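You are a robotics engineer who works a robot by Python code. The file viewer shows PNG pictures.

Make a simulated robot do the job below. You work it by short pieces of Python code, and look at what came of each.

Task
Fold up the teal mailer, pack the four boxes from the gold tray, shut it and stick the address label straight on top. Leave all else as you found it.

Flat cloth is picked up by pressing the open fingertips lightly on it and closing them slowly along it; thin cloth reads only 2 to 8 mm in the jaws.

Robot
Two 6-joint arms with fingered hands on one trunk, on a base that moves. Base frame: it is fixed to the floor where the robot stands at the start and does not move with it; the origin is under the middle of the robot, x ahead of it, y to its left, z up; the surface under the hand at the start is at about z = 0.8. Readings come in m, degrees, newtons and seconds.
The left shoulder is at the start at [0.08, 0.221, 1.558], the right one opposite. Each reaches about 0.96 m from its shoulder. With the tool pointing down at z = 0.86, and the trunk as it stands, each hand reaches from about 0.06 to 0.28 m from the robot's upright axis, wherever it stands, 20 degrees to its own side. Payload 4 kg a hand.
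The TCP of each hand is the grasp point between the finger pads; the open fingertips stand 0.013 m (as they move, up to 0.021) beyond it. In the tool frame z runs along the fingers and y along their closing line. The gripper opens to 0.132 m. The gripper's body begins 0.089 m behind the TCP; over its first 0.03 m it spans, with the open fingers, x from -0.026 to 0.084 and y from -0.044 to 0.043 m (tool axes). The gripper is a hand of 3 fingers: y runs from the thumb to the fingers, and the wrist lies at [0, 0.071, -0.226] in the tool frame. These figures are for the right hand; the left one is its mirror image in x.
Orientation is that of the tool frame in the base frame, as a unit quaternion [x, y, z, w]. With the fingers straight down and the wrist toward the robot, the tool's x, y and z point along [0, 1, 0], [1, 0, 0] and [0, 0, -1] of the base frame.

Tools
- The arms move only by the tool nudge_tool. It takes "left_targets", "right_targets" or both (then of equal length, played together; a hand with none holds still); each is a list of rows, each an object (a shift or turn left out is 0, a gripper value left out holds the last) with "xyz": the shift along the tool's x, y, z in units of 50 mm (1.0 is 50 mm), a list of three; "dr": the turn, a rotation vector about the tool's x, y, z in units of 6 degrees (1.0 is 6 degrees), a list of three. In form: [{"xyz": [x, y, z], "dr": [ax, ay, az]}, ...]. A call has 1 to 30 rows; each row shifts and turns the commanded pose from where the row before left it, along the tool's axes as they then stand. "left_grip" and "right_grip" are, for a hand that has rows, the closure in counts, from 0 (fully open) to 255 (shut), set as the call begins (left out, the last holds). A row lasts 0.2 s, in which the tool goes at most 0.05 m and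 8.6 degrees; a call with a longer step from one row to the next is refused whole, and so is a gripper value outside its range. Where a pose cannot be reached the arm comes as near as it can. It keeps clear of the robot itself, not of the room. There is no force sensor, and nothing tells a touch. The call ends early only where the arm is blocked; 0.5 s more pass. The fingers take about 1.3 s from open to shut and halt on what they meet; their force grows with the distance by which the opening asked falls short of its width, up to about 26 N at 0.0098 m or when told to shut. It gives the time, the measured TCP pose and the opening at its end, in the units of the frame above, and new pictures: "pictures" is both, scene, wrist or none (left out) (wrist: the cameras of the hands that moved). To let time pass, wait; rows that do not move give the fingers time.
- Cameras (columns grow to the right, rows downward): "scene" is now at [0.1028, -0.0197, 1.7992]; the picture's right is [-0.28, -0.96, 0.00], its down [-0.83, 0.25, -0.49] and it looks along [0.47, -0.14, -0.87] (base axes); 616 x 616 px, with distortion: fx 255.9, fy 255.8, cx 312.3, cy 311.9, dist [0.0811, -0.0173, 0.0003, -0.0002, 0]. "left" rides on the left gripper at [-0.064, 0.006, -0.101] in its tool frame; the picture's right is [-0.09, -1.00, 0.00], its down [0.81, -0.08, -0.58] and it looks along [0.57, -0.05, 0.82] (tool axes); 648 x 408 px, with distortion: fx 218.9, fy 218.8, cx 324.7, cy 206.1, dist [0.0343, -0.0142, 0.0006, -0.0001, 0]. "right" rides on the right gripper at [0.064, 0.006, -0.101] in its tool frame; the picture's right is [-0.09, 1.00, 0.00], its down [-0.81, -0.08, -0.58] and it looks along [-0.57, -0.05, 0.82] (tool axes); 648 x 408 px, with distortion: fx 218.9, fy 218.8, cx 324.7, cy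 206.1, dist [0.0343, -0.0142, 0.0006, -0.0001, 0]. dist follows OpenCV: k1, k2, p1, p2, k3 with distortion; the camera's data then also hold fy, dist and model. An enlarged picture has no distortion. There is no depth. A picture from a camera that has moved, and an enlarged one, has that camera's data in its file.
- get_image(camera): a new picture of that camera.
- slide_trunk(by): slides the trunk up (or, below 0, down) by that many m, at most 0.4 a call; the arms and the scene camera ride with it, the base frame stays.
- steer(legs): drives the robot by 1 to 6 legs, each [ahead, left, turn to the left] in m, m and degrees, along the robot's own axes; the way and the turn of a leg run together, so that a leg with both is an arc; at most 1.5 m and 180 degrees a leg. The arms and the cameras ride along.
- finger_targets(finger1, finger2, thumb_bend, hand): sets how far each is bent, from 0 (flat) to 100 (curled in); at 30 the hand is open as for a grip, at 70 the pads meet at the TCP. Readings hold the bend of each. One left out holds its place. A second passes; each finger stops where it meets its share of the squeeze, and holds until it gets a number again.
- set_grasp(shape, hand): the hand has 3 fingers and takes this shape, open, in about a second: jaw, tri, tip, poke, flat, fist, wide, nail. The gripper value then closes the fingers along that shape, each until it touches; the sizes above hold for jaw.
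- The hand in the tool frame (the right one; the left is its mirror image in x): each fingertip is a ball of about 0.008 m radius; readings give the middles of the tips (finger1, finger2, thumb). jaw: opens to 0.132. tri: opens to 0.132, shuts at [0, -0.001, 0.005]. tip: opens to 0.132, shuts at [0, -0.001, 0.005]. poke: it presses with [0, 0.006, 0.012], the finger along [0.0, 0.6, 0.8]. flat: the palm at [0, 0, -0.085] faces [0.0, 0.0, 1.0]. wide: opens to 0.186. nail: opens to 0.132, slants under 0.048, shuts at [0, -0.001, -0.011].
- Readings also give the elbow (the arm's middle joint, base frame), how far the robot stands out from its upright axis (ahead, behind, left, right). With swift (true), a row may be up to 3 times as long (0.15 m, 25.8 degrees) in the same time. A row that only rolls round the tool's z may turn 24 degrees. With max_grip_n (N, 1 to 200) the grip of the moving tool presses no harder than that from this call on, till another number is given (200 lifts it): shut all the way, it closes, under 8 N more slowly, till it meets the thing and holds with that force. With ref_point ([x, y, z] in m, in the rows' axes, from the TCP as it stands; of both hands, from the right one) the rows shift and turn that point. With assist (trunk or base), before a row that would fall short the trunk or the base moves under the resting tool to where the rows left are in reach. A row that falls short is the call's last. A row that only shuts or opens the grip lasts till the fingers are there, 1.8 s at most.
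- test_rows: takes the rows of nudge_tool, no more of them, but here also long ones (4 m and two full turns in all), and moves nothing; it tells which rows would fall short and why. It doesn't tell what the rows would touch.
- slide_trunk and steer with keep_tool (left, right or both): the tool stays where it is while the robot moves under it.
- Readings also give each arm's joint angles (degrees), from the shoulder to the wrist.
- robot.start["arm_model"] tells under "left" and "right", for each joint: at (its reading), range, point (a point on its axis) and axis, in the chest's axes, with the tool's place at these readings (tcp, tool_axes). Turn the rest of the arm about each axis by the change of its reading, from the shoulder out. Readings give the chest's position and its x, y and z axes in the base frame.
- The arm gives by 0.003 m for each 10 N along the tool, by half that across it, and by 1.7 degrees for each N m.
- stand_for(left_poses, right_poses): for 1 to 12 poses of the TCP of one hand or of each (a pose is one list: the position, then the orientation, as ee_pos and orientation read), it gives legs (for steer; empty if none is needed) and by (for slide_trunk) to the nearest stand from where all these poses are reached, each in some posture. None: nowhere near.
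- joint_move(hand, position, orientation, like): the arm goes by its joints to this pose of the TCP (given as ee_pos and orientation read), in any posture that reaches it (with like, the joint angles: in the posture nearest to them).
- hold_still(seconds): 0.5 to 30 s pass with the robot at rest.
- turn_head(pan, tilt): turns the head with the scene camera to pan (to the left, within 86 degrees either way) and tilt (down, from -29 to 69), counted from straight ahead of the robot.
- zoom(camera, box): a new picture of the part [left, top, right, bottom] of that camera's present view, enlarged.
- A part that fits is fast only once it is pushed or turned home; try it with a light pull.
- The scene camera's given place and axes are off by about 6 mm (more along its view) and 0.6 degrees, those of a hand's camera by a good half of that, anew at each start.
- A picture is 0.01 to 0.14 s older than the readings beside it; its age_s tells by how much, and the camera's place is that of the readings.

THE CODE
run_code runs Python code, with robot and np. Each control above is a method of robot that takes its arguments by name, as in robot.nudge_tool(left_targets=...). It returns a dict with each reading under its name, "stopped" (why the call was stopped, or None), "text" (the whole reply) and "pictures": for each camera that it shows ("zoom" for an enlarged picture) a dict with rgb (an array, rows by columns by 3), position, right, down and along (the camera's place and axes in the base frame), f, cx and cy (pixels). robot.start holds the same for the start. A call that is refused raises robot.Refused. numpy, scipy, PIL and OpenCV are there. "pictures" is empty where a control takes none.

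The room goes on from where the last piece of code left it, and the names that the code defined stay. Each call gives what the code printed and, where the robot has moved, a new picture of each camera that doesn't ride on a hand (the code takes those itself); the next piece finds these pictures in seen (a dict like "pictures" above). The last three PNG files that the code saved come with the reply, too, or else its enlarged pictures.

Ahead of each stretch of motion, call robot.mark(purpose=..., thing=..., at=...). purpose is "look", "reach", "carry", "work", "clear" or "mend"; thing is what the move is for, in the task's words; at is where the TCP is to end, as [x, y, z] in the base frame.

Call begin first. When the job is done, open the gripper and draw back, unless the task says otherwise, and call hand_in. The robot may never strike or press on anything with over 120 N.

Request:
begin()

```text
The code runs in /workdir/runs/start0.
time: 0.0
left_ee_pos: [0.6008, 0.2212, 0.9421]
left_orientation: [0.707, 0.707, 0.0, -0.001]
left_grip_width: 0.1319
left_shape: jaw
left_bend: [30.0, 30.0, 30.0]
left_fingertips: [[-0.0122, 0.0732, 0.0048], [0.0121, 0.0736, 0.0049], [0.0002, -0.0745, 0.0038]]
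left_joint angles: [0.0, 38.8, 0.0, 37.2, 0.0, -115.8, 0.0]
left_elbow: [0.3438, 0.2219, 1.2891]
right_ee_pos: [0.6014, -0.2208, 0.9437]
right_orientation: [0.707, 0.707, -0.001, -0.001]
right_grip_width: 0.132
right_shape: jaw
right_bend: [30.0, 30.0, 30.0]
right_fingertips: [[0.0121, 0.0745, 0.0049], [-0.0116, 0.0738, 0.0049], [-0.0001, -0.0754, 0.0049]]
right_joint angles: [0.0, 38.8, 0.0, 37.3, 0.0, -115.9, 0.0]
right_elbow: [0.3463, -0.2209, 1.2895]
trunk travel left (down, up): [-0.811, 0.029]
robot x, y, heading: [0.0002, 0.0029, -0.2]
stands out: [0.726, 0.29, 0.293, 0.293]
chest position: [0.0059, 0.0007, 1.5587]
chest axes: [[1.0, 0.0, -0.0036], [0.0, 1.0, 0.0], [0.0036, 0.0, 1.0]]
head pan, tilt: [-16.6, 60.3]
at 0 s; pictures: scene
```

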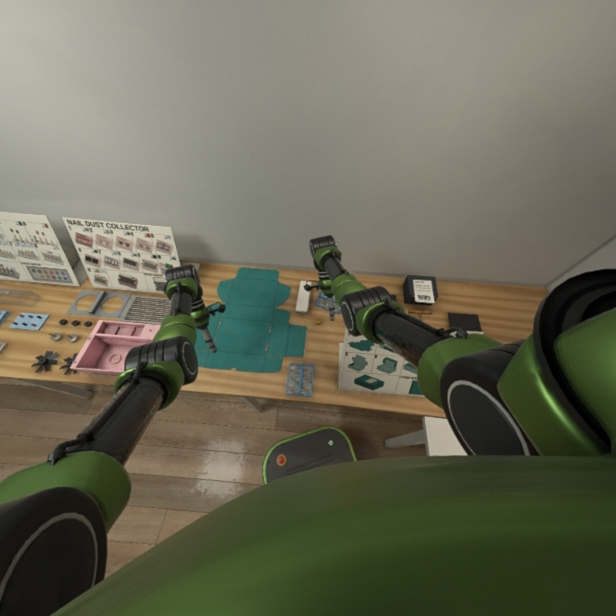

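```python
print(robot.start.keys())
print(robot.start['text'])
print(robot.start['arm_model'])
import PIL.Image as I
def save(p,name): I.fromarray(p['rgb']).save(name)
r=robot.zoom(camera='scene',box=[170,240,330,400]); save(r['pictures']['zoom'],'a.png')
print({k:v for k,v in r['pictures']['zoom'].items() if k!='rgb'}, r['pictures']['zoom']['rgb'].shape)
r=robot.zoom(camera='scene',box=[325,310,435,420]); save(r['pictures']['zoom'],'b.png')
r=robot.zoom(camera='scene',box=[280,230,500,450]); save(r['pictures']['zoom'],'c.png')
```

```text
dict_keys(['stopped', 'text', 'time', 'left_ee_pos', 'left_orientation', 'left_grip_width', 'left_shape', 'left_bend', 'left_fingertips', 'left_joint angles', 'left_elbow', 'right_ee_pos', 'right_orientation', 'right_grip_width', 'right_shape', 'right_bend', 'right_fingertips', 'right_joint angles', 'right_elbow', 'trunk travel left (down, up)', 'robot x, y, heading', 'stands out', 'chest position', 'chest axes', 'head pan, tilt', 'pictures', 'arm_model'])
time: 0.0
left_ee_pos: [0.6008, 0.2212, 0.9421]
left_orientation: [0.707, 0.707, 0.0, -0.001]
left_grip_width: 0.1319
left_shape: jaw
left_bend: [30.0, 30.0, 30.0]
left_fingertips: [[-0.0122, 0.0732, 0.0048], [0.0121, 0.0736, 0.0049], [0.0002, -0.0745, 0.0038]]
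left_joint angles: [0.0, 38.8, 0.0, 37.2, 0.0, -115.8, 0.0]
left_elbow: [0.3438, 0.2219, 1.2891]
right_ee_pos: [0.6014, -0.2208, 0.9437]
right_orientation: [0.707, 0.707, -0.001, -0.001]
right_grip_width: 0.132
right_shape: jaw
right_bend: [30.0, 30.0, 30.0]
right_fingertips: [[0.0121, 0.0745, 0.0049], [-0.0116, 0.0738, 0.0049], [-0.0001, -0.0754, 0.0049]]
right_joint angles: [0.0, 38.8, 0.0, 37.3, 0.0, -115.9, 0.0]
right_elbow: [0.3463, -0.2209, 1.2895]
trunk travel left (down, up): [-0.811, 0.029]
robot x, y, heading: [0.0002, 0.0029, -0.2]
stands out: [0.726, 0.29, 0.293, 0.293]
chest position: [0.0059, 0.0007, 1.5587]
chest axes: [[1.0, 0.0, -0.0036], [0.0, 1.0, 0.0], [0.0036, 0.0, 1.0]]
head pan, tilt: [-16.6, 60.3]
{'left': {'at': [-0.01, 38.77, 0.0, 37.22, -0.02, -115.85, -0.02], 'range': [[-107.0, 107.0], [-66.0, 124.0], [0.0, 0.0], [2.0, 147.0], [-164.0, 164.0], [-115.0, 115.0], [-172.0, 172.0]], 'point': [[0.074, 0.2208, 0.104], [0.0744, 0.2208, 0.0004], [0.1452, 0.2208, -0.087], [0.3398, 0.2208, -0.2672], [0.437, 0.2208, -0.3302], [0.6629, 0.2208, -0.3857], [0.6182, 0.2208, -0.4396]], 'axis': [[-0.0036, 0.0, 1.0], [-0.0001, -1.0, 0.0], [0.0, 0.0, 0.0], [-0.0001, -1.0, 0.0], [-0.9711, 0.0001, 0.2385], [-0.0002, -1.0, -0.0003], [0.6381, -0.0003, 0.77]], 'slides': [False, False, False, False, False, False, False], 'tcp': [0.5936, 0.2208, -0.6117], 'tool_axes': [[0.0004, 1.0, 0.0001], [1.0, -0.0004, 0.0061], [0.0061, 0.0001, -1.0]]}, 'right': {'at': [0.01, 38.75, 0.0, 37.33, 0.0, -115.94, 0.0], 'range': [[-107.0, 107.0], [-66.0, 124.0], [0.0, 0.0], [2.0, 147.0], [-164.0, 164.0], [-115.0, 115.0], [-172.0, 172.0]], 'point': [[0.074, -0.2208, 0.104], [0.0744, -0.2208, 0.0004], [0.1451, -0.2208, -0.0871], [0.3397, -0.2208, -0.2673], [0.437, -0.2209, -0.3301], [0.663,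 -0.2209, -0.3853], [0.6183, -0.2209, -0.4391]], 'axis': [[0.0036, 0.0, -1.0], [-0.0001, -1.0, 0.0], [0.0, 0.0, 0.0], [-0.0001, -1.0, 0.0], [0.9715, -0.0001, -0.2371], [-0.0001, -1.0, 0.0001], [-0.6382, 0.0, -0.7699]], 'slides': [False, False, False, False, False, False, False], 'tcp': [0.5936, -0.2209, -0.6113], 'tool_axes': [[0.0001, 1.0, -0.0001], [1.0, -0.0001, 0.006], [0.006, -0.0001, -1.0]]}}
{'position': array([ 0.1028, -0.0197,  1.7992]), 'right': array([-0.285 , -0.9585,  0.001 ]), 'down': array([-0.8344,  0.2476, -0.4924]), 'along': array([ 0.4718, -0.1412, -0.8704]), 'f': 992.9, 'cx': 543.6, 'cy': 277.3, 'age_s': 0.036} (616, 616, 3)
at 0 s; pictures: a.png, b.png, c.png
```

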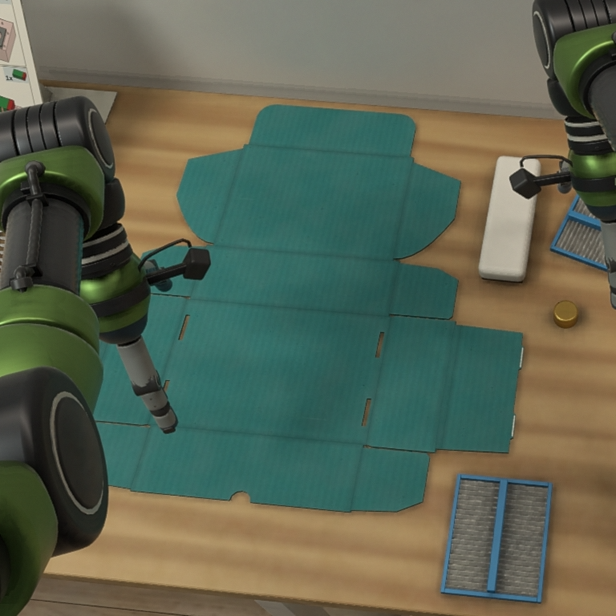

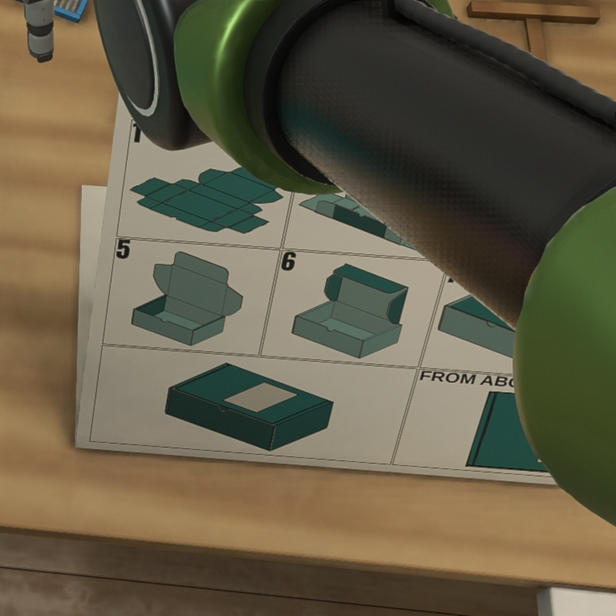

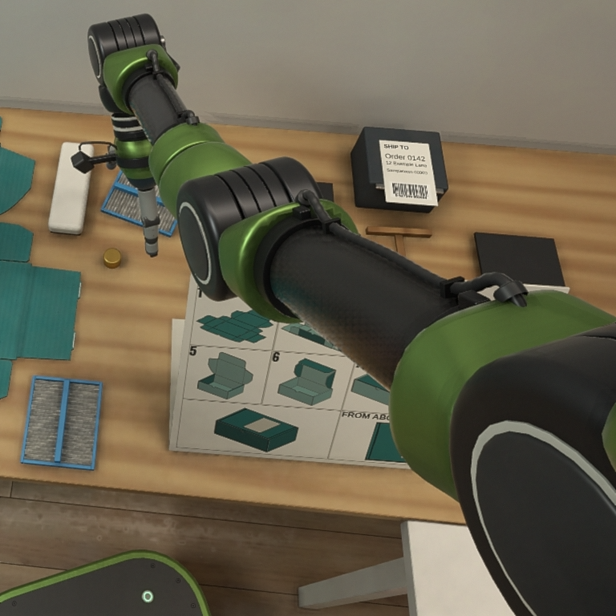

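```python
r=robot.get_image(camera='left'); save(r['pictures']['left'],'a.png'); L0=r['pictures']['left']
r=robot.get_image(camera='right'); save(r['pictures']['right'],'b.png'); R0=r['pictures']['right']
r=robot.zoom(camera='scene',box=[0,190,220,410]); save(r['pictures']['zoom'],'c.png')
print({k:v for k,v in L0.items() if k!='rgb'})
```

```text
{'position': array([0.6073, 0.1578, 1.0443]), 'right': array([-9.958e-01, -9.150e-02,  2.000e-04]), 'down': array([-0.0747,  0.814 ,  0.5761]), 'along': array([-0.053 ,  0.5737, -0.8174]), 'f': 218.9, 'cx': 324.7, 'cy': 206.1, 'fy': 218.8, 'dist': array([ 0.0343, -0.0142,  0.0006, -0.0001,  0.    ]), 'model': 'radial', 'age_s': 0.043}
at 0 s; pictures: a.png, b.png, c.png
```

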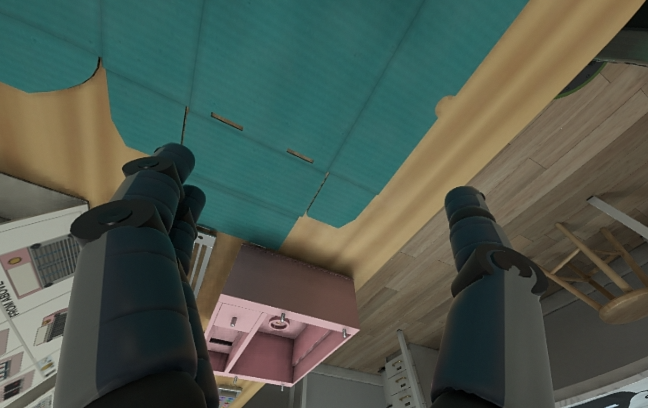

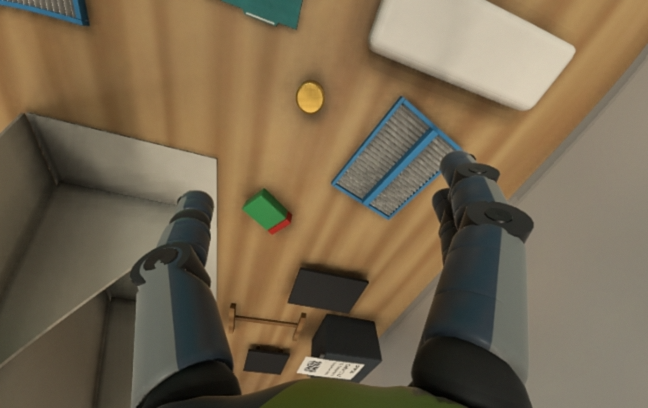

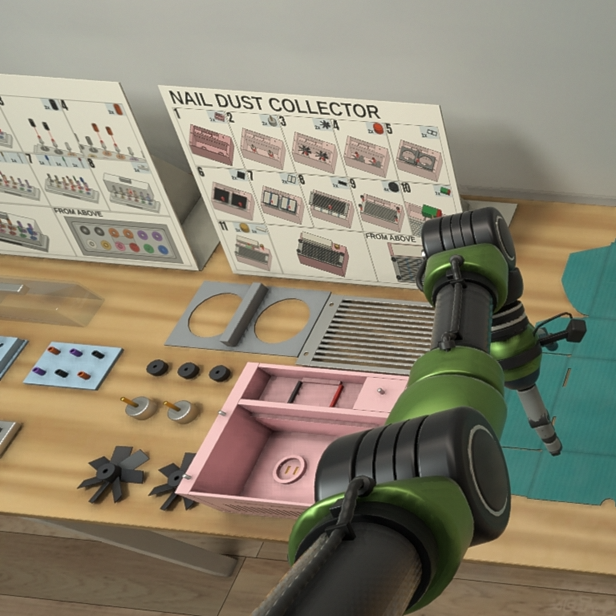

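```python
robot.mark(purpose='look',thing='gold tray',at=[0.601,-0.221,0.943])
r=robot.turn_head(pan=-70,tilt=50); print(r['text'])
```

```text
time: 1.6
left_ee_pos: [0.601, 0.2213, 0.9423]
left_orientation: [0.707, 0.707, 0.0, -0.001]
left_grip_width: 0.1319
left_shape: jaw
left_bend: [30.0, 30.0, 30.0]
left_fingertips: [[-0.0122, 0.0732, 0.0048], [0.0121, 0.0736, 0.0049], [0.0002, -0.0745, 0.0038]]
left_joint angles: [0.0, 38.9, 0.0, 37.0, 0.0, -115.8, 0.0]
left_elbow: [0.3444, 0.2191, 1.2892]
right_ee_pos: [0.6017, -0.2208, 0.944]
right_orientation: [0.707, 0.707, -0.001, -0.001]
right_grip_width: 0.132
right_shape: jaw
right_bend: [30.0, 30.0, 30.0]
right_fingertips: [[0.0121, 0.0745, 0.0049], [-0.0116, 0.0738, 0.0049], [-0.0001, -0.0754, 0.0049]]
right_joint angles: [0.0, 38.9, 0.0, 37.1, 0.0, -115.9, 0.0]
right_elbow: [0.3451, -0.2198, 1.2914]
trunk travel left (down, up): [-0.811, 0.029]
robot x, y, heading: [0.0002, 0.0029, -0.2]
stands out: [0.727, 0.29, 0.292, 0.293]
chest position: [0.0059, 0.0007, 1.5587]
chest axes: [[1.0, 0.0, -0.0036], [0.0, 1.0, 0.0], [0.0036, 0.0, 1.0]]
head pan, tilt: [-70.0, 50.0]
at 2 s; pictures: scene
```

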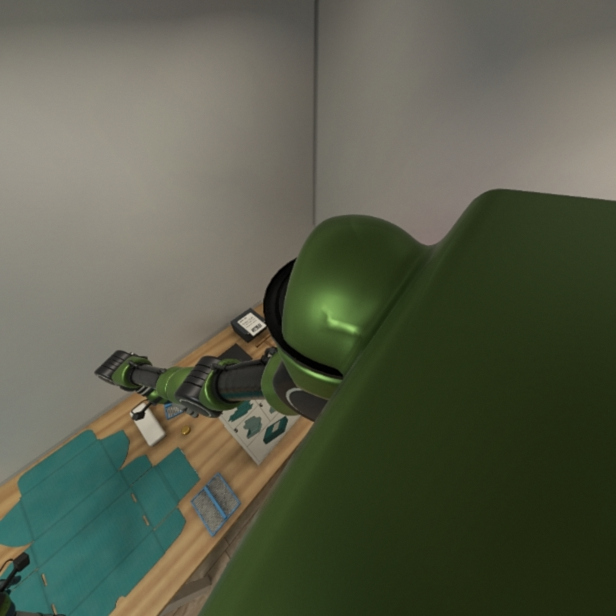

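```python
S1=r['pictures']['scene']
r=robot.zoom(camera='scene',box=[200,290,310,400]); save(r['pictures']['zoom'],'a.png')
r=robot.zoom(camera='right',box=[200,230,420,408]); save(r['pictures']['zoom'],'b.png')
r=robot.zoom(camera='left',box=[280,200,648,408]); save(r['pictures']['zoom'],'c.png')
r=robot.turn_head(pan=35,tilt=45)
```

```text
at 4 s; pictures: scene, a.png, b.png, c.png
```

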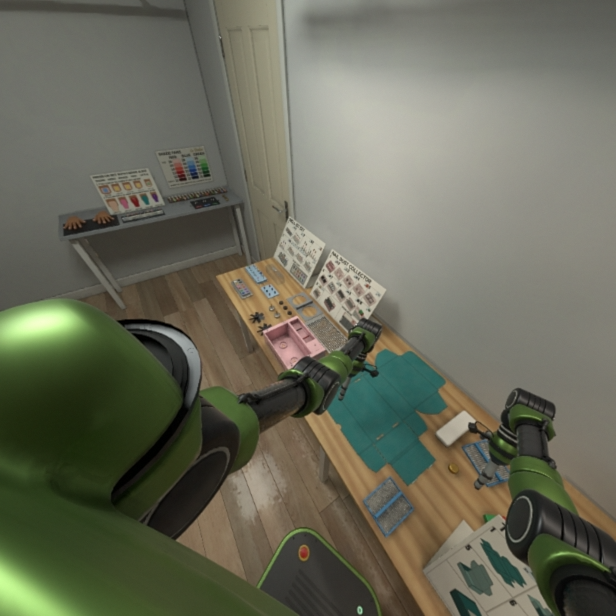

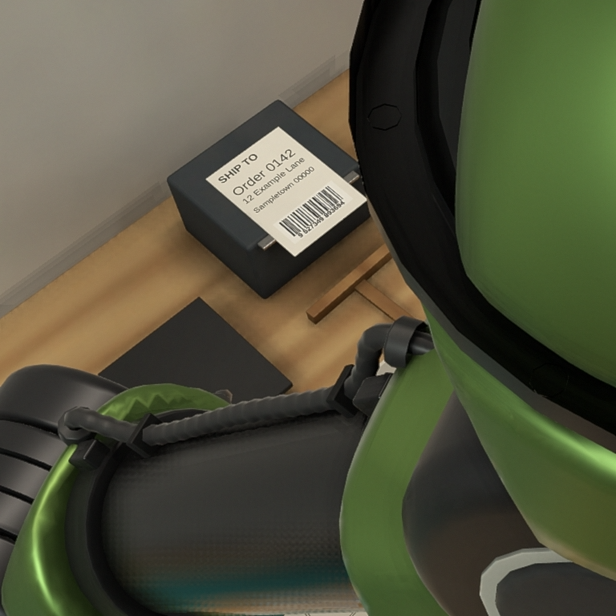

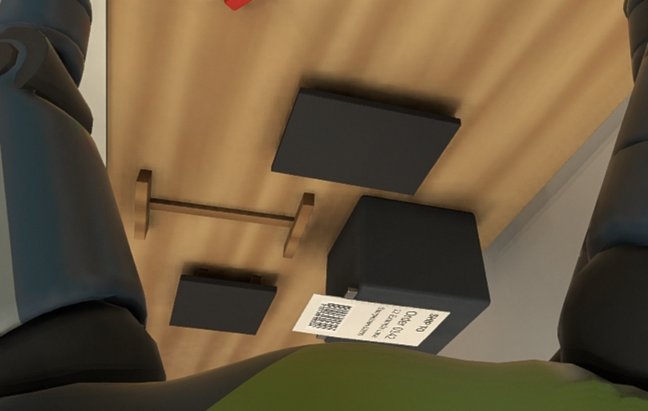

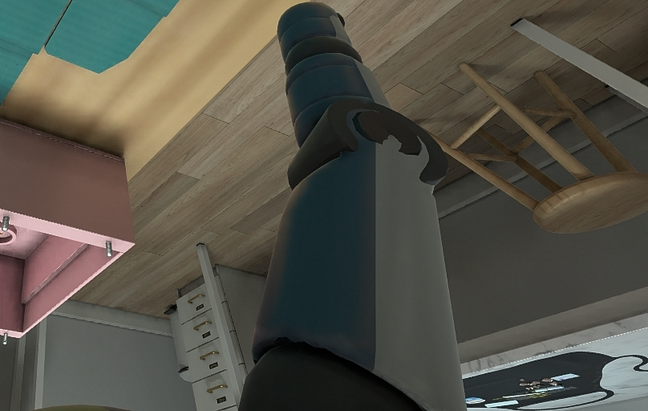

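```python
import cv2
from scipy.spatial.transform import Rotation as Rot
S2=r['pictures']['scene']; S0=robot.start['pictures']['scene']
def ray(p,u,v):
    f=p['f']; fy=p.get('fy',f)
    if 'dist' in p and p['dist'] is not None:
        K=np.array([[f,0,p['cx']],[0,fy,p['cy']],[0,0,1.]])
        x,y=cv2.undistortPointsIter(np.array([[[u,v]]],float),K,np.array(p['dist'],float),None,None,(3,100,1e-9))[0,0]
    else: x,y=(u-p['cx'])/f,(v-p['cy'])/fy
    d=x*np.array(p['right'])+y*np.array(p['down'])+np.array(p['along'])
    return d/np.linalg.norm(d)
def onz(p,u,v,z=0.8):
    d=ray(p,u,v); o=np.array(p['position']); return o+d*(z-o[2])/d[2]
def proj(p,X):
    X=np.atleast_2d(np.array(X,float))-np.array(p['position'])
    c=np.stack([X@p['right'],X@p['down'],X@p['along']],1)
    f=p['f']; fy=p.get('fy',f)
    K=np.array([[f,0,p['cx']],[0,fy,p['cy']],[0,0,1.]])
    d=np.array(p['dist'],float) if p.get('dist') is not None else np.zeros(5)
    return cv2.projectPoints(c,np.zeros(3),np.zeros(3),K,d)[0][:,0,:]
def tri(obs):
    A=np.zeros((3,3));b=np.zeros(3)
    for p,u,v in obs:
        d=ray(p,u,v);M=np.eye(3)-np.outer(d,d);A+=M;b+=M@np.array(p['position'])
    X=np.linalg.solve(A,b)
    return X,[float(np.linalg.norm(np.cross(X-np.array(p['position']),ray(p,u,v)))) for p,u,v in obs]
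np.set_printoptions(precision=4,suppress=True)
for n,(u,v) in dict(edge1=(0,383),edge2=(420,415),back1=(200,263),back2=(545,285),lab=(424,291),sheet=(339,389),white=(424,418)).items(): print(n,onz(S0,u,v))
r=robot.zoom(camera='scene',box=[410,500,526,616]); save(r['pictures']['zoom'],'a.png')
r=robot.zoom(camera='scene',box=[50,110,260,320]); save(r['pictures']['zoom'],'b.png')
r=robot.zoom(camera='scene',box=[310,330,470,490]); save(r['pictures']['zoom'],'c.png'); Z2=r['pictures']['zoom']
```

```text
edge1 [0.6829 0.9882 0.8   ]
edge2 [ 0.1277 -0.4308  0.8   ]
back1 [1.0678 0.2701 0.8   ]
back2 [ 0.4791 -1.2323  0.8   ]
lab [ 0.6039 -0.7099  0.8   ]
sheet [ 0.2922 -0.1831  0.8   ]
white [ 0.1152 -0.4394  0.8   ]
at 4 s; pictures: a.png, b.png, c.png
```

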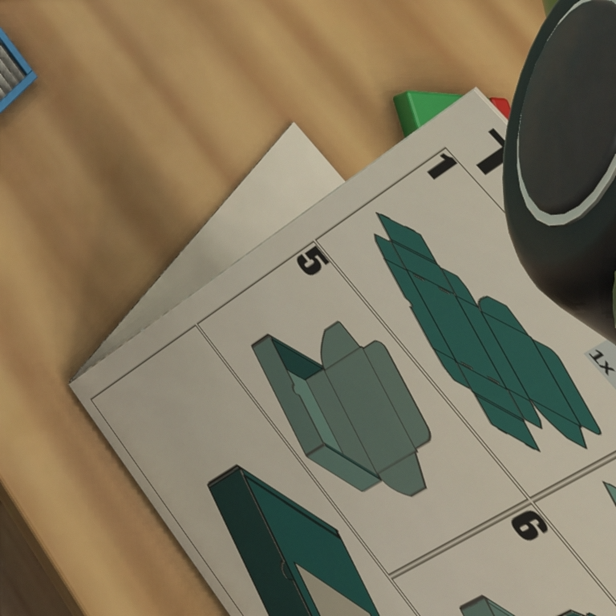

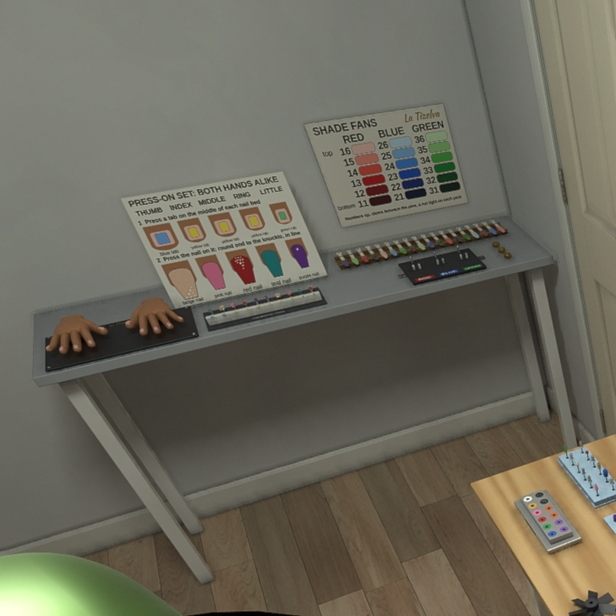

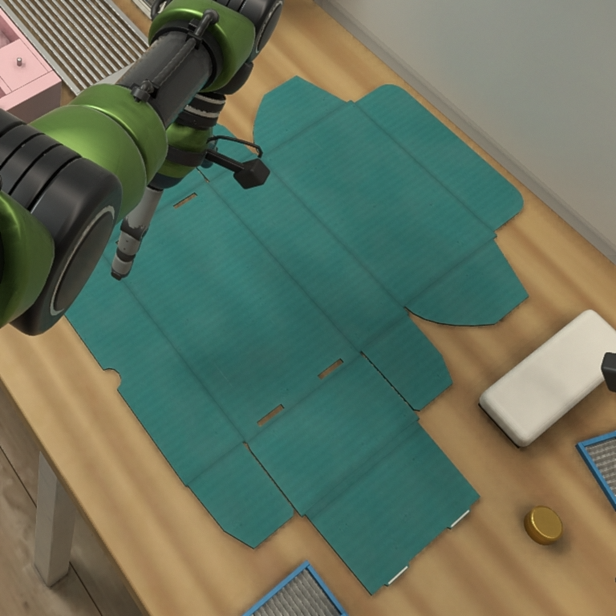

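```python
def ortho(p,c,ang,size,z=0.8,n=900,grid=0.05):
    a=np.radians(ang); U=np.array([np.cos(a),np.sin(a),0]); V=np.array([-np.sin(a),np.cos(a),0])
    s=(np.arange(n)+.5)/n*size-size/2
    uu,vv=np.meshgrid(-s,-s,indexing='ij')
    X=np.array([c[0],c[1],z])+uu.reshape(-1,1)*U+vv.reshape(-1,1)*V
    px=proj(p,X).astype(np.float32).reshape(n,n,2)
    im=cv2.remap(np.ascontiguousarray(p['rgb']),px[...,0],px[...,1],cv2.INTER_CUBIC)
    behind=((X-np.array(p['position']))@p['along']<0.02).reshape(n,n); im[behind]=0
    if grid:
        for k in np.arange(-20,21)*grid:
            q=int(round((size/2-k)/size*n))
            if 0<=q<n:
                cv2.line(im,(q,0),(q,12),(255,255,0),1);cv2.line(im,(0,q),(12,q),(255,255,0),1)
                cv2.putText(im,'%.2f'%k,(q-14,24),0,0.35,(255,255,0),1);cv2.putText(im,'%.2f'%k,(14,q+4),0,0.35,(255,255,0),1)
    return im
def sv(im,n): I.fromarray(im).save(n)
sv(ortho(Z2,[0.62,0.08],-21.4,0.7),'a.png')
sv(ortho(L0,[0.62,0.08],-21.4,0.7),'b.png')
sv(ortho(R0,[0.62,0.08],-21.4,0.7),'c.png')
```

```text
at 4 s; pictures: a.png, b.png, c.png
```

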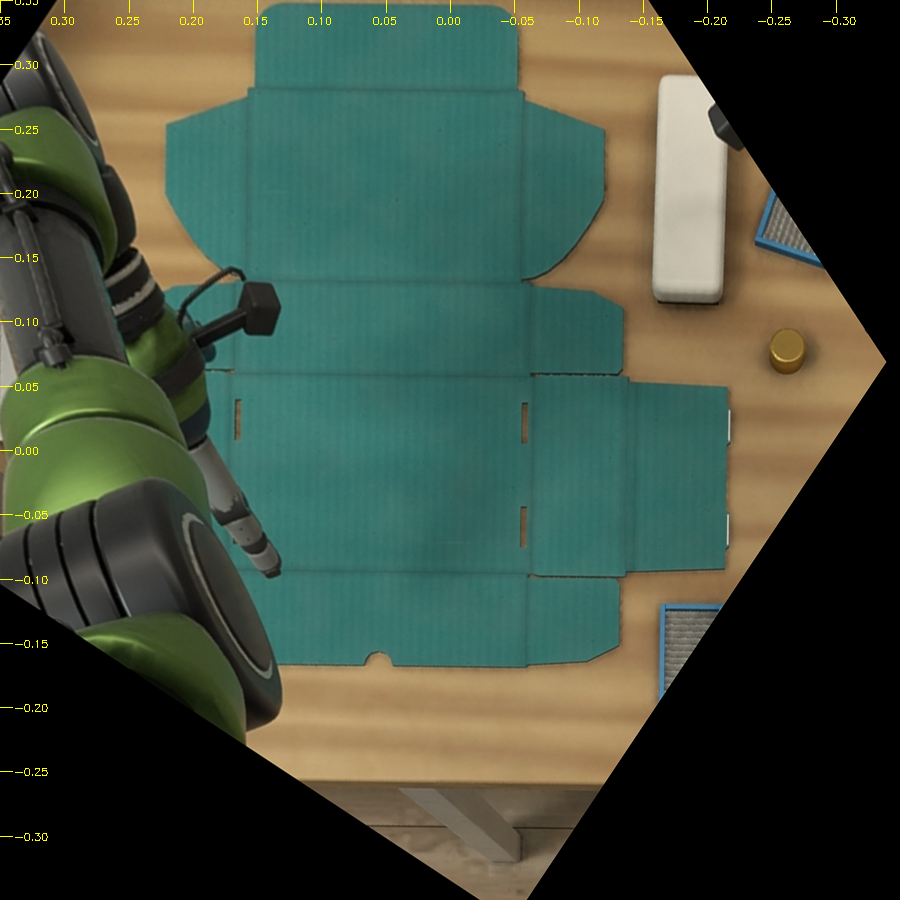

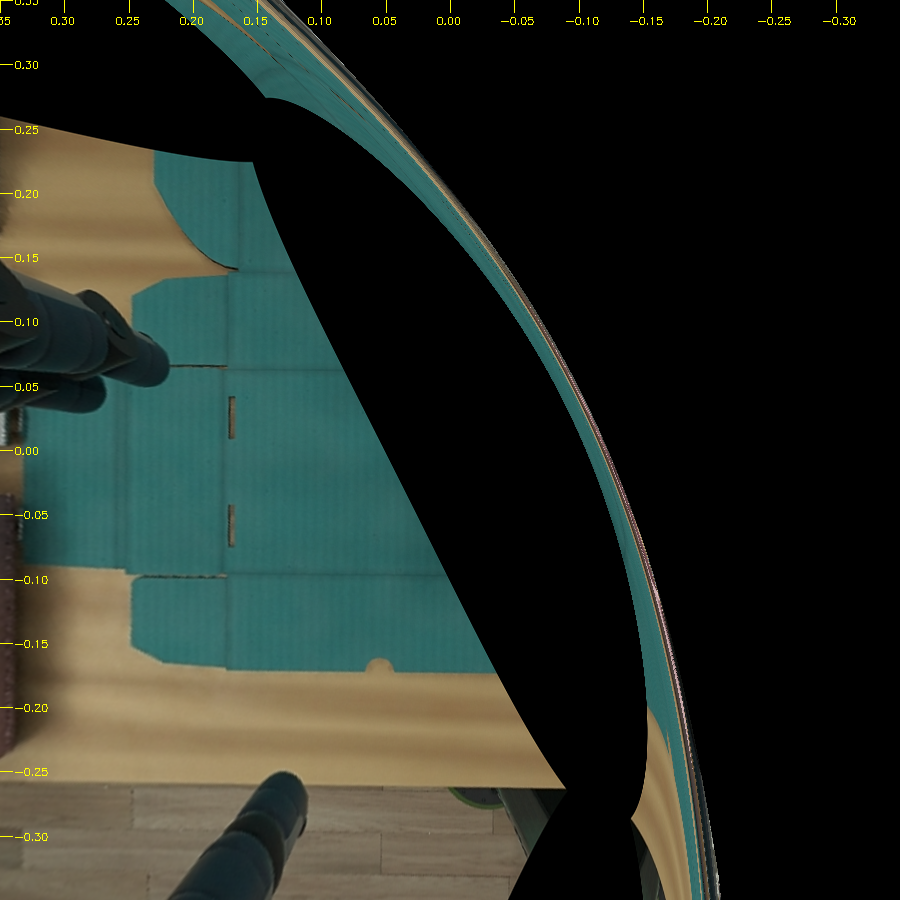

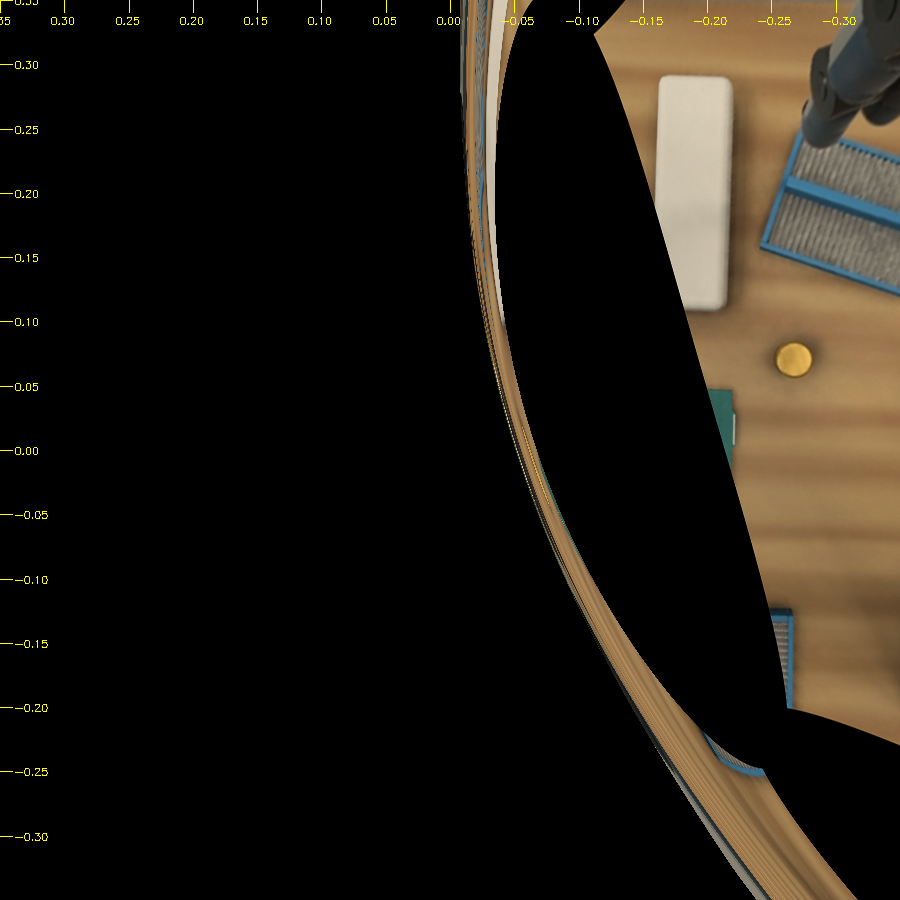

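```python
r=robot.zoom(camera='left',box=[230,160,400,270]); save(r['pictures']['zoom'],'a.png'); ZL1=r['pictures']['zoom']
r=robot.zoom(camera='left',box=[30,30,260,175]); save(r['pictures']['zoom'],'b.png'); ZL2=r['pictures']['zoom']
r=robot.zoom(camera='right',box=[205,0,315,68]); save(r['pictures']['zoom'],'c.png'); ZR1=r['pictures']['zoom']
```

```text
at 4 s; pictures: a.png, b.png, c.png
```

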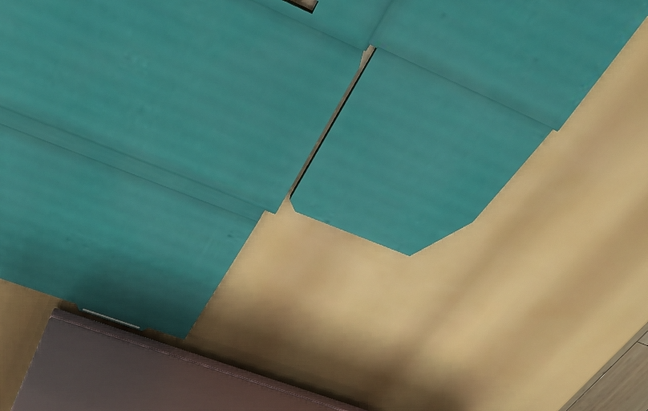

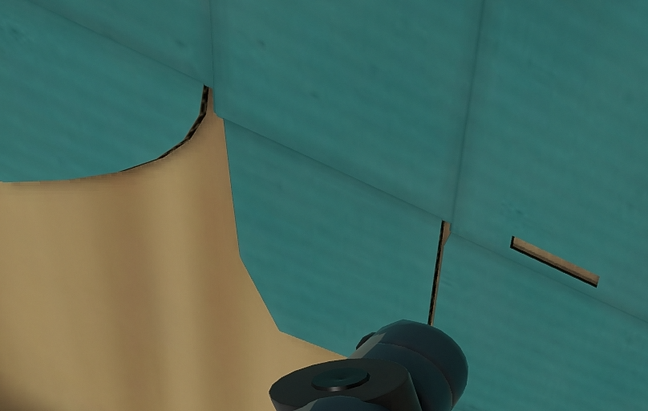

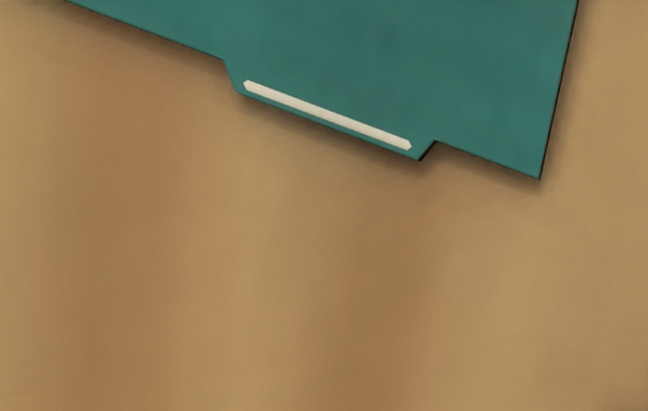

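```python
from scipy.optimize import least_squares
from scipy.spatial.transform import Slerp
AM=robot.start['arm_model']
last=robot.start
def fk(hand,q,full=False):
    m=AM[hand]; R=np.eye(3); t=np.zeros(3); pts=[]
    for i in range(7):
        a=np.array(m['axis'][i]); p=np.array(m['point'][i]); pts.append(R@p+t)
        if np.linalg.norm(a)<.5: continue
        Ri=Rot.from_rotvec(a/np.linalg.norm(a)*np.radians(q[i]-m['at'][i])).as_matrix()
        t=t+R@(p-Ri@p); R=R@Ri
    P=R@np.array(m['tcp'])+t; T=R@np.array(m['tool_axes']).T
    return (P,T,pts) if full else (P,T)
def chest(st): return np.array(st['chest position']),np.array(st['chest axes']).T
def fkw(hand,q,ch):
    P,T,pts=fk(hand,q,True); c,A=ch
    return A@P+c,A@T,[A@p+c for p in pts]
IDX=[0,1,3,4,5,6]
def ik(hand,pos,R,q0,ch):
    c,A=ch; P0=A.T@(np.array(pos)-c); T0=A.T@R
    rg=np.array(AM[hand]['range'])[IDX]
    def f(x):
        q=np.zeros(7);q[IDX]=x;P,T=fk(hand,q)
        return np.r_[(P-P0),0.2*Rot.from_matrix(T@T0.T).as_rotvec()]
    x0=np.clip(np.array(q0)[IDX],rg[:,0]+.01,rg[:,1]-.01)
    s=least_squares(f,x0,bounds=(rg[:,0]-1e-3,rg[:,1]+1e-3),x_scale=50,xtol=1e-6,ftol=1e-8,max_nfev=60)
    q=np.zeros(7);q[IDX]=s.x
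    return q,float(np.linalg.norm(s.fun))
for h in ['left','right']:
    P,T,pts=fkw(h,last[h+'_joint angles'],chest(last)); print(P,last[h+'_ee_pos']); print(T)
print(robot.test_rows(right_targets=[{'xyz':[0,-2,-5]}])['text'])
print([m for m in dir(robot) if not m.startswith('_')])
```

```text
[0.5977 0.2215 0.945 ] [0.6008, 0.2212, 0.9421]
[[-0.0001  1.      0.0035]
 [ 1.      0.0001 -0.    ]
 [-0.      0.0035 -1.    ]]
[ 0.5978 -0.2201  0.9455] [0.6014, -0.2208, 0.9437]
[[-0.0001  1.      0.0034]
 [ 1.      0.0001 -0.0001]
 [-0.0001  0.0034 -1.    ]]
right hand would fall short: row 1 (row 1: joint 5 at its end (1 is at the shoulder); short by 0.269 m and 0.0 degrees; no clear posture reaches the last pose from here; with assist the robot looks for a place from which the rows are in reach)
right fingertips at the last pose, as now bent (base frame): [[0.572, -0.209, 1.189], [0.572, -0.233, 1.189], [0.423, -0.221, 1.19]]
['Refused', 'start']
at 4 s; pictures: scene
```

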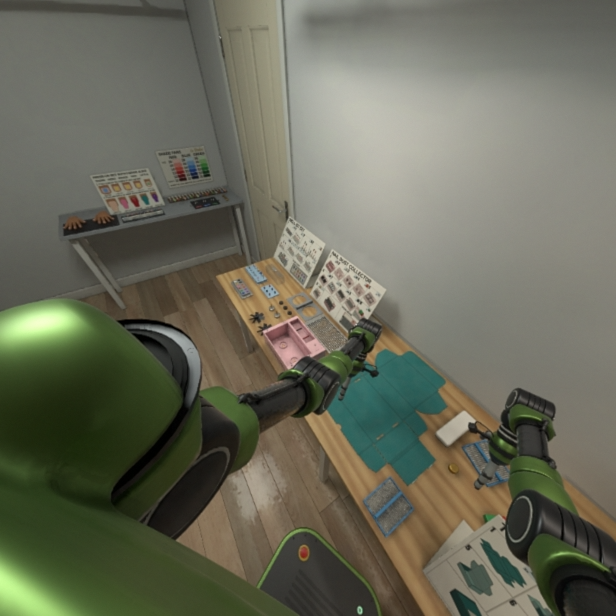

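```python
def Rz(a): return Rot.from_euler('z',a,degrees=True).as_matrix()
def Ry(a): return Rot.from_euler('y',a,degrees=True).as_matrix()
def Rx(a): return Rot.from_euler('x',a,degrees=True).as_matrix()
D0=np.array([[0,1,0],[1,0,0],[0,0,-1.]]).T
def ikall(hand,pos,R,ch):
    out=[]
    for q5,q6,q7 in [(0,-80,0),(0,-60,120),(0,-60,-120),(130,60,0),(-130,60,0),(130,60,-120),(-130,60,120),(130,60,120),(-130,60,-120),(70,-60,90),(-70,-60,-90),(70,-60,-90),(-70,-60,90)]:
        q,e=ik(hand,pos,R,[0,30,0,60,q5,q6,q7],ch)
        if e<1e-3 and not any(np.abs(q-o).max()<2 for o in out): out.append(q)
    return out
for hz in [1.4,1.25]:
  ch=(np.array([0.006,0,hz]),np.eye(3))
  for pos in [(0.55,-0.1,0.82)]:
    for psi in range(-180,180,30):
        print(hz,pos,psi,[np.round(q[IDX]).astype(int).tolist() for q in ikall('right',pos,Rz(psi)@D0,ch)])
```

```text
1.4 (0.55, -0.1, 0.82) -180 [[-17, 5, 93, -12, -61, -161]]
1.4 (0.55, -0.1, 0.82) -150 [[-12, 5, 93, 13, -61, 159]]
1.4 (0.55, -0.1, 0.82) -120 [[-8, 9, 89, 32, -74, 125], [-8, 8, 89, -148, 74, -55]]
1.4 (0.55, -0.1, 0.82) -90 [[-6, 14, 82, 40, -91, 99], [-6, 14, 82, -140, 91, -81]]
1.4 (0.55, -0.1, 0.82) -60 [[-7, 20, 74, 38, -108, 74], [-7, 20, 74, -142, 108, -106]]
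1.4 (0.55, -0.1, 0.82) -30 []
1.4 (0.55, -0.1, 0.82) 0 []
1.4 (0.55, -0.1, 0.82) 30 []
1.4 (0.55, -0.1, 0.82) 60 []
1.4 (0.55, -0.1, 0.82) 90 [[-22, 20, 74, -38, -107, -75], [-22, 20, 74, 142, 107, 105]]
1.4 (0.55, -0.1, 0.82) 120 [[-23, 14, 82, -40, -90, -100], [-23, 14, 83, 140, 90, 80]]
1.4 (0.55, -0.1, 0.82) 150 [[-21, 8, 90, -31, -73, -126], [-21, 8, 90, 149, 73, 54]]
1.25 (0.55, -0.1, 0.82) -180 [[-17, 11, 112, -11, -85, -166]]
1.25 (0.55, -0.1, 0.82) -150 [[-12, 11, 112, 12, -85, 165]]
1.25 (0.55, -0.1, 0.82) -120 [[-8, 14, 108, 31, -94, 138], [-8, 14, 108, -149, 94, -42]]
1.25 (0.55, -0.1, 0.82) -90 [[-6, 19, 101, 43, -109, 114], [-6, 19, 101, -137, 109, -66]]
1.25 (0.55, -0.1, 0.82) -60 []
1.25 (0.55, -0.1, 0.82) -30 []
1.25 (0.55, -0.1, 0.82) 0 []
1.25 (0.55, -0.1, 0.82) 30 []
1.25 (0.55, -0.1, 0.82) 60 []
1.25 (0.55, -0.1, 0.82) 90 []
1.25 (0.55, -0.1, 0.82) 120 [[-23, 18, 101, -42, -108, -115], [-23, 18, 101, 138, 108, 65]]
1.25 (0.55, -0.1, 0.82) 150 [[-21, 14, 108, -30, -94, -139], [-21, 14, 108, 150, 94, 41]]
at 4 s; pictures: none, as the robot has not moved
```

```python
import re,json
def pose_of(st,h): return np.array(st[h+'_ee_pos']),Rot.from_quat(st[h+'_orientation']).as_matrix()
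last=robot.turn_head.__self__ if False else last
cmd={h:pose_of(robot.start,h) for h in ['left','right']}
def rows_from(start,poses):
    P,R=start; rows=[]
    for P2,R2 in poses:
        rows.append({'xyz':(R.T@(np.array(P2)-P)/0.05).tolist(),'dr':(np.degrees(Rot.from_matrix(R.T@R2).as_rotvec())/6).tolist()})
        P,R=np.array(P2),R2
    return rows
def dist(a,b): return np.linalg.norm(np.array(a[0])-b[0]),np.degrees(Rot.from_matrix(a[1].T@b[1]).magnitude())
def lerp(a,b,t):
    rv=Rot.from_matrix(a[1].T@b[1]).as_rotvec()
    return np.array(a[0])*(1-t)+np.array(b[0])*t, a[1]@Rot.from_rotvec(rv*t).as_matrix()
def seg(a,b,step=0.04,ang=8.0,n=None):
    d,g=dist(a,b); k=max(1,int(np.ceil(max(d/step,g/ang)-1e-9)))
    if n: k=max(k,n) 
    return [lerp(a,b,(i+1)/k) for i in range(k)]
def path(a,wps,step=0.04,ang=8.0):
    out=[]
    for w in wps:
        out+=seg(a,w,step,ang); a=w
    return out
def chk(hand,poses,st=None,verbose=True):
    st=st or last; q=np.array(st[hand+'_joint angles']); ch=chest(st); worst=0; Q=[]
    for P,R in poses:
        q,e=ik(hand,P,R,q,ch); worst=max(worst,e); Q.append(q[IDX])
    Q=np.array(Q)
    if verbose: print(hand,'n',len(poses),'worst %.4f'%worst,'min',Q.min(0).round(),'max',Q.max(0).round(),'end',Q[-1].round())
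    return worst,Q
def jpath(hand,target,n,q1=None,st=None):
    st=st or last; q0=np.array(st[hand+'_joint angles']); ch=chest(st)
    q1,e=ik(hand,target[0],target[1],q0 if q1 is None else q1,ch); assert e<1e-3,(e,q1)
    P0,T0,_=fkw(hand,q0,ch); dP=cmd[hand][0]-P0; dR=Rot.from_matrix(cmd[hand][1]@T0.T).as_rotvec()
    out=[]
    for i in range(1,n+1):
        t=i/n; P,T,_=fkw(hand,q0*(1-t)+q1*t,ch); out.append((P+dP*(1-t),Rot.from_rotvec(dR*(1-t)).as_matrix()@T))
    return out
def brief(st):
    for h in ['left','right']:
        P,R=pose_of(st,h); print(h,P,'err',((P-cmd[h][0])*1000).round(1),'%.1fdeg'%dist((P,R),cmd[h])[1],'w',st[h+'_grip_width'],'bend',st[h+'_bend'],'q',st[h+'_joint angles'])
    print('t',st['time'],'stopped',st['stopped'])
def run(left=None,right=None,show=True,**kw):
    global last
    n=max(len(left or []),len(right or []))
    T={'left':left,'right':right}
    for h in T:
        if T[h]: T[h]=list(T[h])+[T[h][-1]]*(n-len(T[h]))
    pics=kw.pop('pictures',None)
    for s in range(0,n,30):
        a=dict(kw)
        for h in T:
            if T[h]: a[h+'_targets']=rows_from(cmd[h],T[h][s:s+30])
        if pics and s+30>=n: a['pictures']=pics
        last=robot.nudge_tool(**a)
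        for h in T:
            if T[h]: cmd[h]=T[h][s:s+30][-1]
        if last['stopped']: print('STOPPED',last['stopped']); print(last['text']); break
    if show: brief(last)
    return last
def test(left=None,right=None):
    a={}
    if left: a['left_targets']=rows_from(cmd['left'],left)
    if right: a['right_targets']=rows_from(cmd['right'],right)
    print(robot.test_rows(**a)['text'])
last=r
tr=(np.array([0.50,-0.22,1.15]),Rz(-110)@D0); tl=(np.array([0.50,0.22,1.15]),Rz(110)@D0)
pr=jpath('right',tr,16,[0,30,0,90,35,-100,120]); pl=jpath('left',tl,16,[0,30,0,90,-35,-100,-120])
chk('right',pr);chk('left',pl)
print([ (round(dist(a,b)[0],3),round(dist(a,b)[1],1)) for a,b in zip([cmd['right']]+pr,pr)])
print(np.array([p[0] for p in pr]))
test(pl,pr)
```

```text
Traceback (most recent call last):
  File "code10", line 69, in <module>
    pr=jpath('right',tr,16,[0,30,0,90,35,-100,120]); pl=jpath('left',tl,16,[0,30,0,90,-35,-100,-120])
  File "code10", line 33, in jpath
    st=st or last; q0=np.array(st[hand+'_joint angles']); ch=chest(st)
                               ~~^^^^^^^^^^^^^^^^^^^^^^
KeyError: 'right_joint angles'
at 4 s; pictures: none, as the robot has not moved
```

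```python
print(r.keys())
last=robot.start
pr=jpath('right',tr,16,[0,30,0,90,35,-100,120]); pl=jpath('left',tl,16,[0,30,0,90,-35,-100,-120])
chk('right',pr);chk('left',pl)
print([ (round(dist(a,b)[0],3),round(dist(a,b)[1],1)) for a,b in zip([cmd['right']]+pr,pr)])
print(np.array([p[0] for p in pr]))
test(pl,pr)
```

```text
dict_keys(['stopped', 'text', '5.98 times; it has an f, cx and cy of its own', 'pictures'])
Traceback (most recent call last):
  File "code11", line 4, in <module>
    pr=jpath('right',tr,16,[0,30,0,90,35,-100,120]); pl=jpath('left',tl,16,[0,30,0,90,-35,-100,-120])
                                                        ~~~~~^^^^^^^^^^^^^^^^^^^^^^^^^^^^^^^^^^^^^^^^
  File "code10", line 34, in jpath
    q1,e=ik(hand,target[0],target[1],q0 if q1 is None else q1,ch); assert e<1e-3,(e,q1)
                                                                          ^^^^^^
AssertionError: (0.23350959859762827, array([ -30.2371,  -27.9216,    0.    ,  131.3494,  -36.4031,  -40.4532,
       -172.001 ]))
at 4 s; pictures: none, as the robot has not moved
```

```python
pr=jpath('right',tr,16,[0,30,0,90,35,-100,120]); pl=jpath('left',tl,16,[0,30,0,90,35,-100,120])
chk('right',pr);chk('left',pl)
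print([ (round(dist(a,b)[0],3),round(dist(a,b)[1],1)) for a,b in zip([cmd['right']]+pr,pr)])
print(np.array([p[0] for p in pr]))
test(pl,pr)
```

```text
right n 16 worst 0.0000 min [   1.   11.   39.    3. -114.    8.] max [  10.   39.  117.   43. -112.  123.] end [  10.   11.  117.   43. -112.  123.]
left n 16 worst 0.0000 min [   1.   11.   39.    3. -114.    8.] max [   9.   39.  117.   43. -112.  123.] end [   9.   11.  117.   43. -112.  123.]
[(np.float64(0.014), np.float64(8.2)), (np.float64(0.013), np.float64(8.1)), (np.float64(0.013), np.float64(8.0)), (np.float64(0.013), np.float64(7.9)), (np.float64(0.013), np.float64(7.7)), (np.float64(0.013), np.float64(7.6)), (np.float64(0.014), np.float64(7.5)), (np.float64(0.015), np.float64(7.3)), (np.float64(0.016), np.float64(7.2)), (np.float64(0.018), np.float64(7.1)), (np.float64(0.019), np.float64(6.9)), (np.float64(0.021), np.float64(6.8)), (np.float64(0.022), np.float64(6.6)), (np.float64(0.024), np.float64(6.4)), (np.float64(0.025), np.float64(6.3)), (np.float64(0.027), np.float64(6.1))]
[[ 0.612  -0.2273  0.9505]
 [ 0.62   -0.2338  0.9589]
 [ 0.6253 -0.2401  0.9686]
 [ 0.628  -0.2458  0.9794]
 [ 0.6281 -0.2508  0.9911]
 [ 0.6258 -0.2549  1.0035]
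 [ 0.6211 -0.2578  1.0164]
 [ 0.6142 -0.2595  1.0297]
 [ 0.6054 -0.2597  1.0434]
 [ 0.5947 -0.2585  1.0575]
 [ 0.5824 -0.2557  1.0719]
 [ 0.5686 -0.2514  1.0867]
 [ 0.5533 -0.2456  1.1018]
 [ 0.5368 -0.2384  1.1174]
 [ 0.519  -0.2298  1.1334]
 [ 0.5    -0.22    1.15  ]]
every row is in reach
left fingertips at the last pose, as now bent (base frame): [[0.483, 0.293, 1.146], [0.461, 0.285, 1.146], [0.523, 0.149, 1.147]]
right fingertips at the last pose, as now bent (base frame): [[0.482, -0.294, 1.145], [0.46, -0.286, 1.145], [0.522, -0.15, 1.146]]
at 4 s; pictures: scene
```

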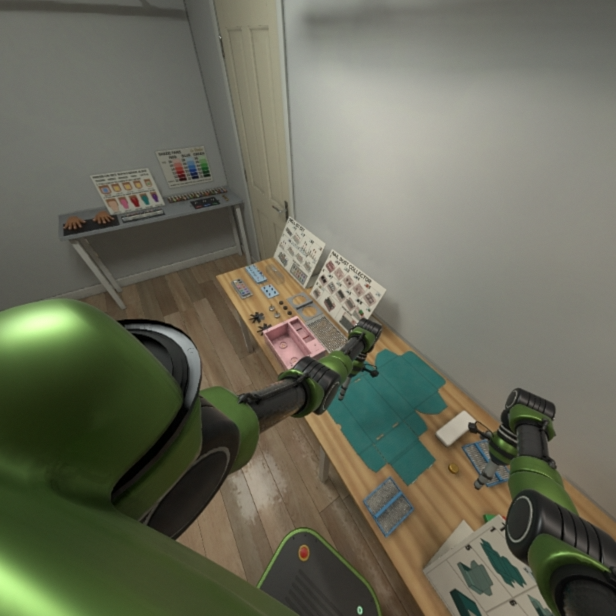

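```python
robot.mark(purpose='reach',thing='teal mailer',at=[0.5,-0.22,1.15])
r=run(pl,pr,pictures='wrist')
save(r['pictures']['left'],'a.png');save(r['pictures']['right'],'b.png'); L1=r['pictures']['left'];R1=r['pictures']['right']
```

```text
left [0.4958 0.2205 1.1506] err [-4.2  0.5  0.6] 0.3deg w 0.1319 bend [30.0, 30.0, 30.0] q [9.7, 10.1, 0.0, 118.3, 43.3, -112.6, 123.4]
right [ 0.4986 -0.2203  1.1499] err [-1.4 -0.3 -0.1] 0.4deg w 0.132 bend [30.0, 30.0, 30.0] q [9.7, 9.8, 0.0, 118.1, 43.3, -112.0, 122.9]
t 8.6 stopped None
at 9 s; pictures: scene, a.png, b.png
```

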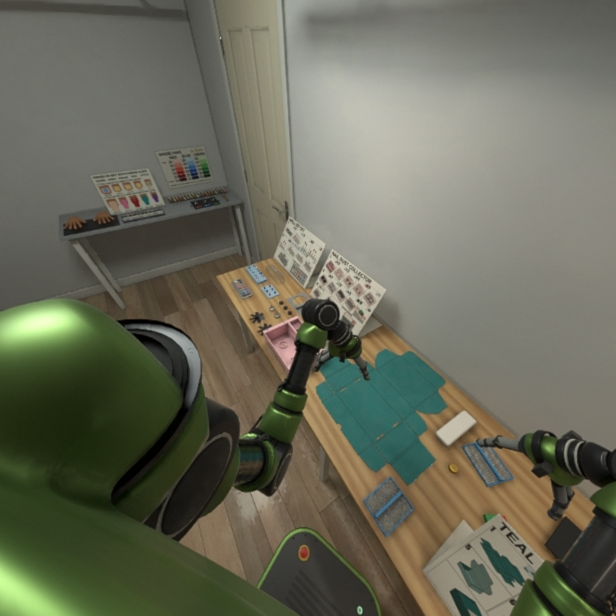

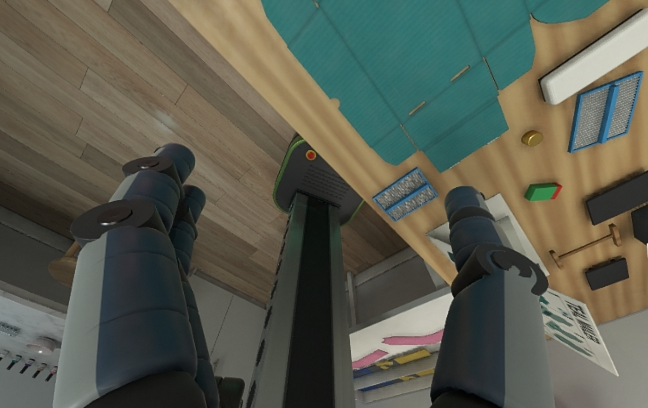

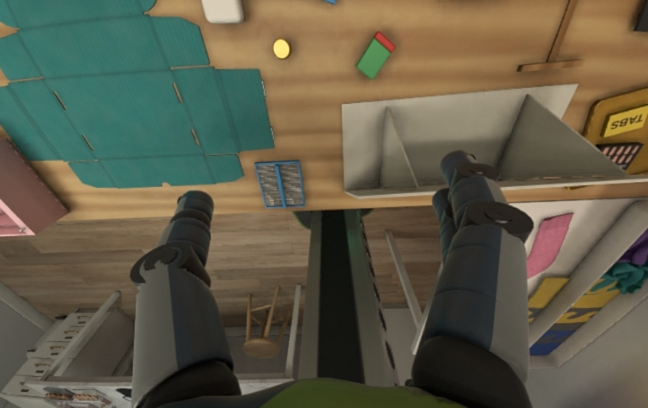

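```python
S3=seen['scene']
r=robot.zoom(camera='right',box=[500,60,648,210]); save(r['pictures']['zoom'],'a.png'); ZR2=r['pictures']['zoom']
r=robot.zoom(camera='right',box=[370,170,648,408]); save(r['pictures']['zoom'],'b.png')
r=robot.zoom(camera='left',box=[500,260,648,400]); save(r['pictures']['zoom'],'c.png')
print(onz(R1,625,120),onz(R1,590,105),onz(R1,570,185))
```

```text
[ 0.2075 -0.7247  0.8   ] [ 0.2684 -0.656   0.8   ] [ 0.0848 -0.6452  0.8   ]
at 9 s; pictures: a.png, b.png, c.png
```

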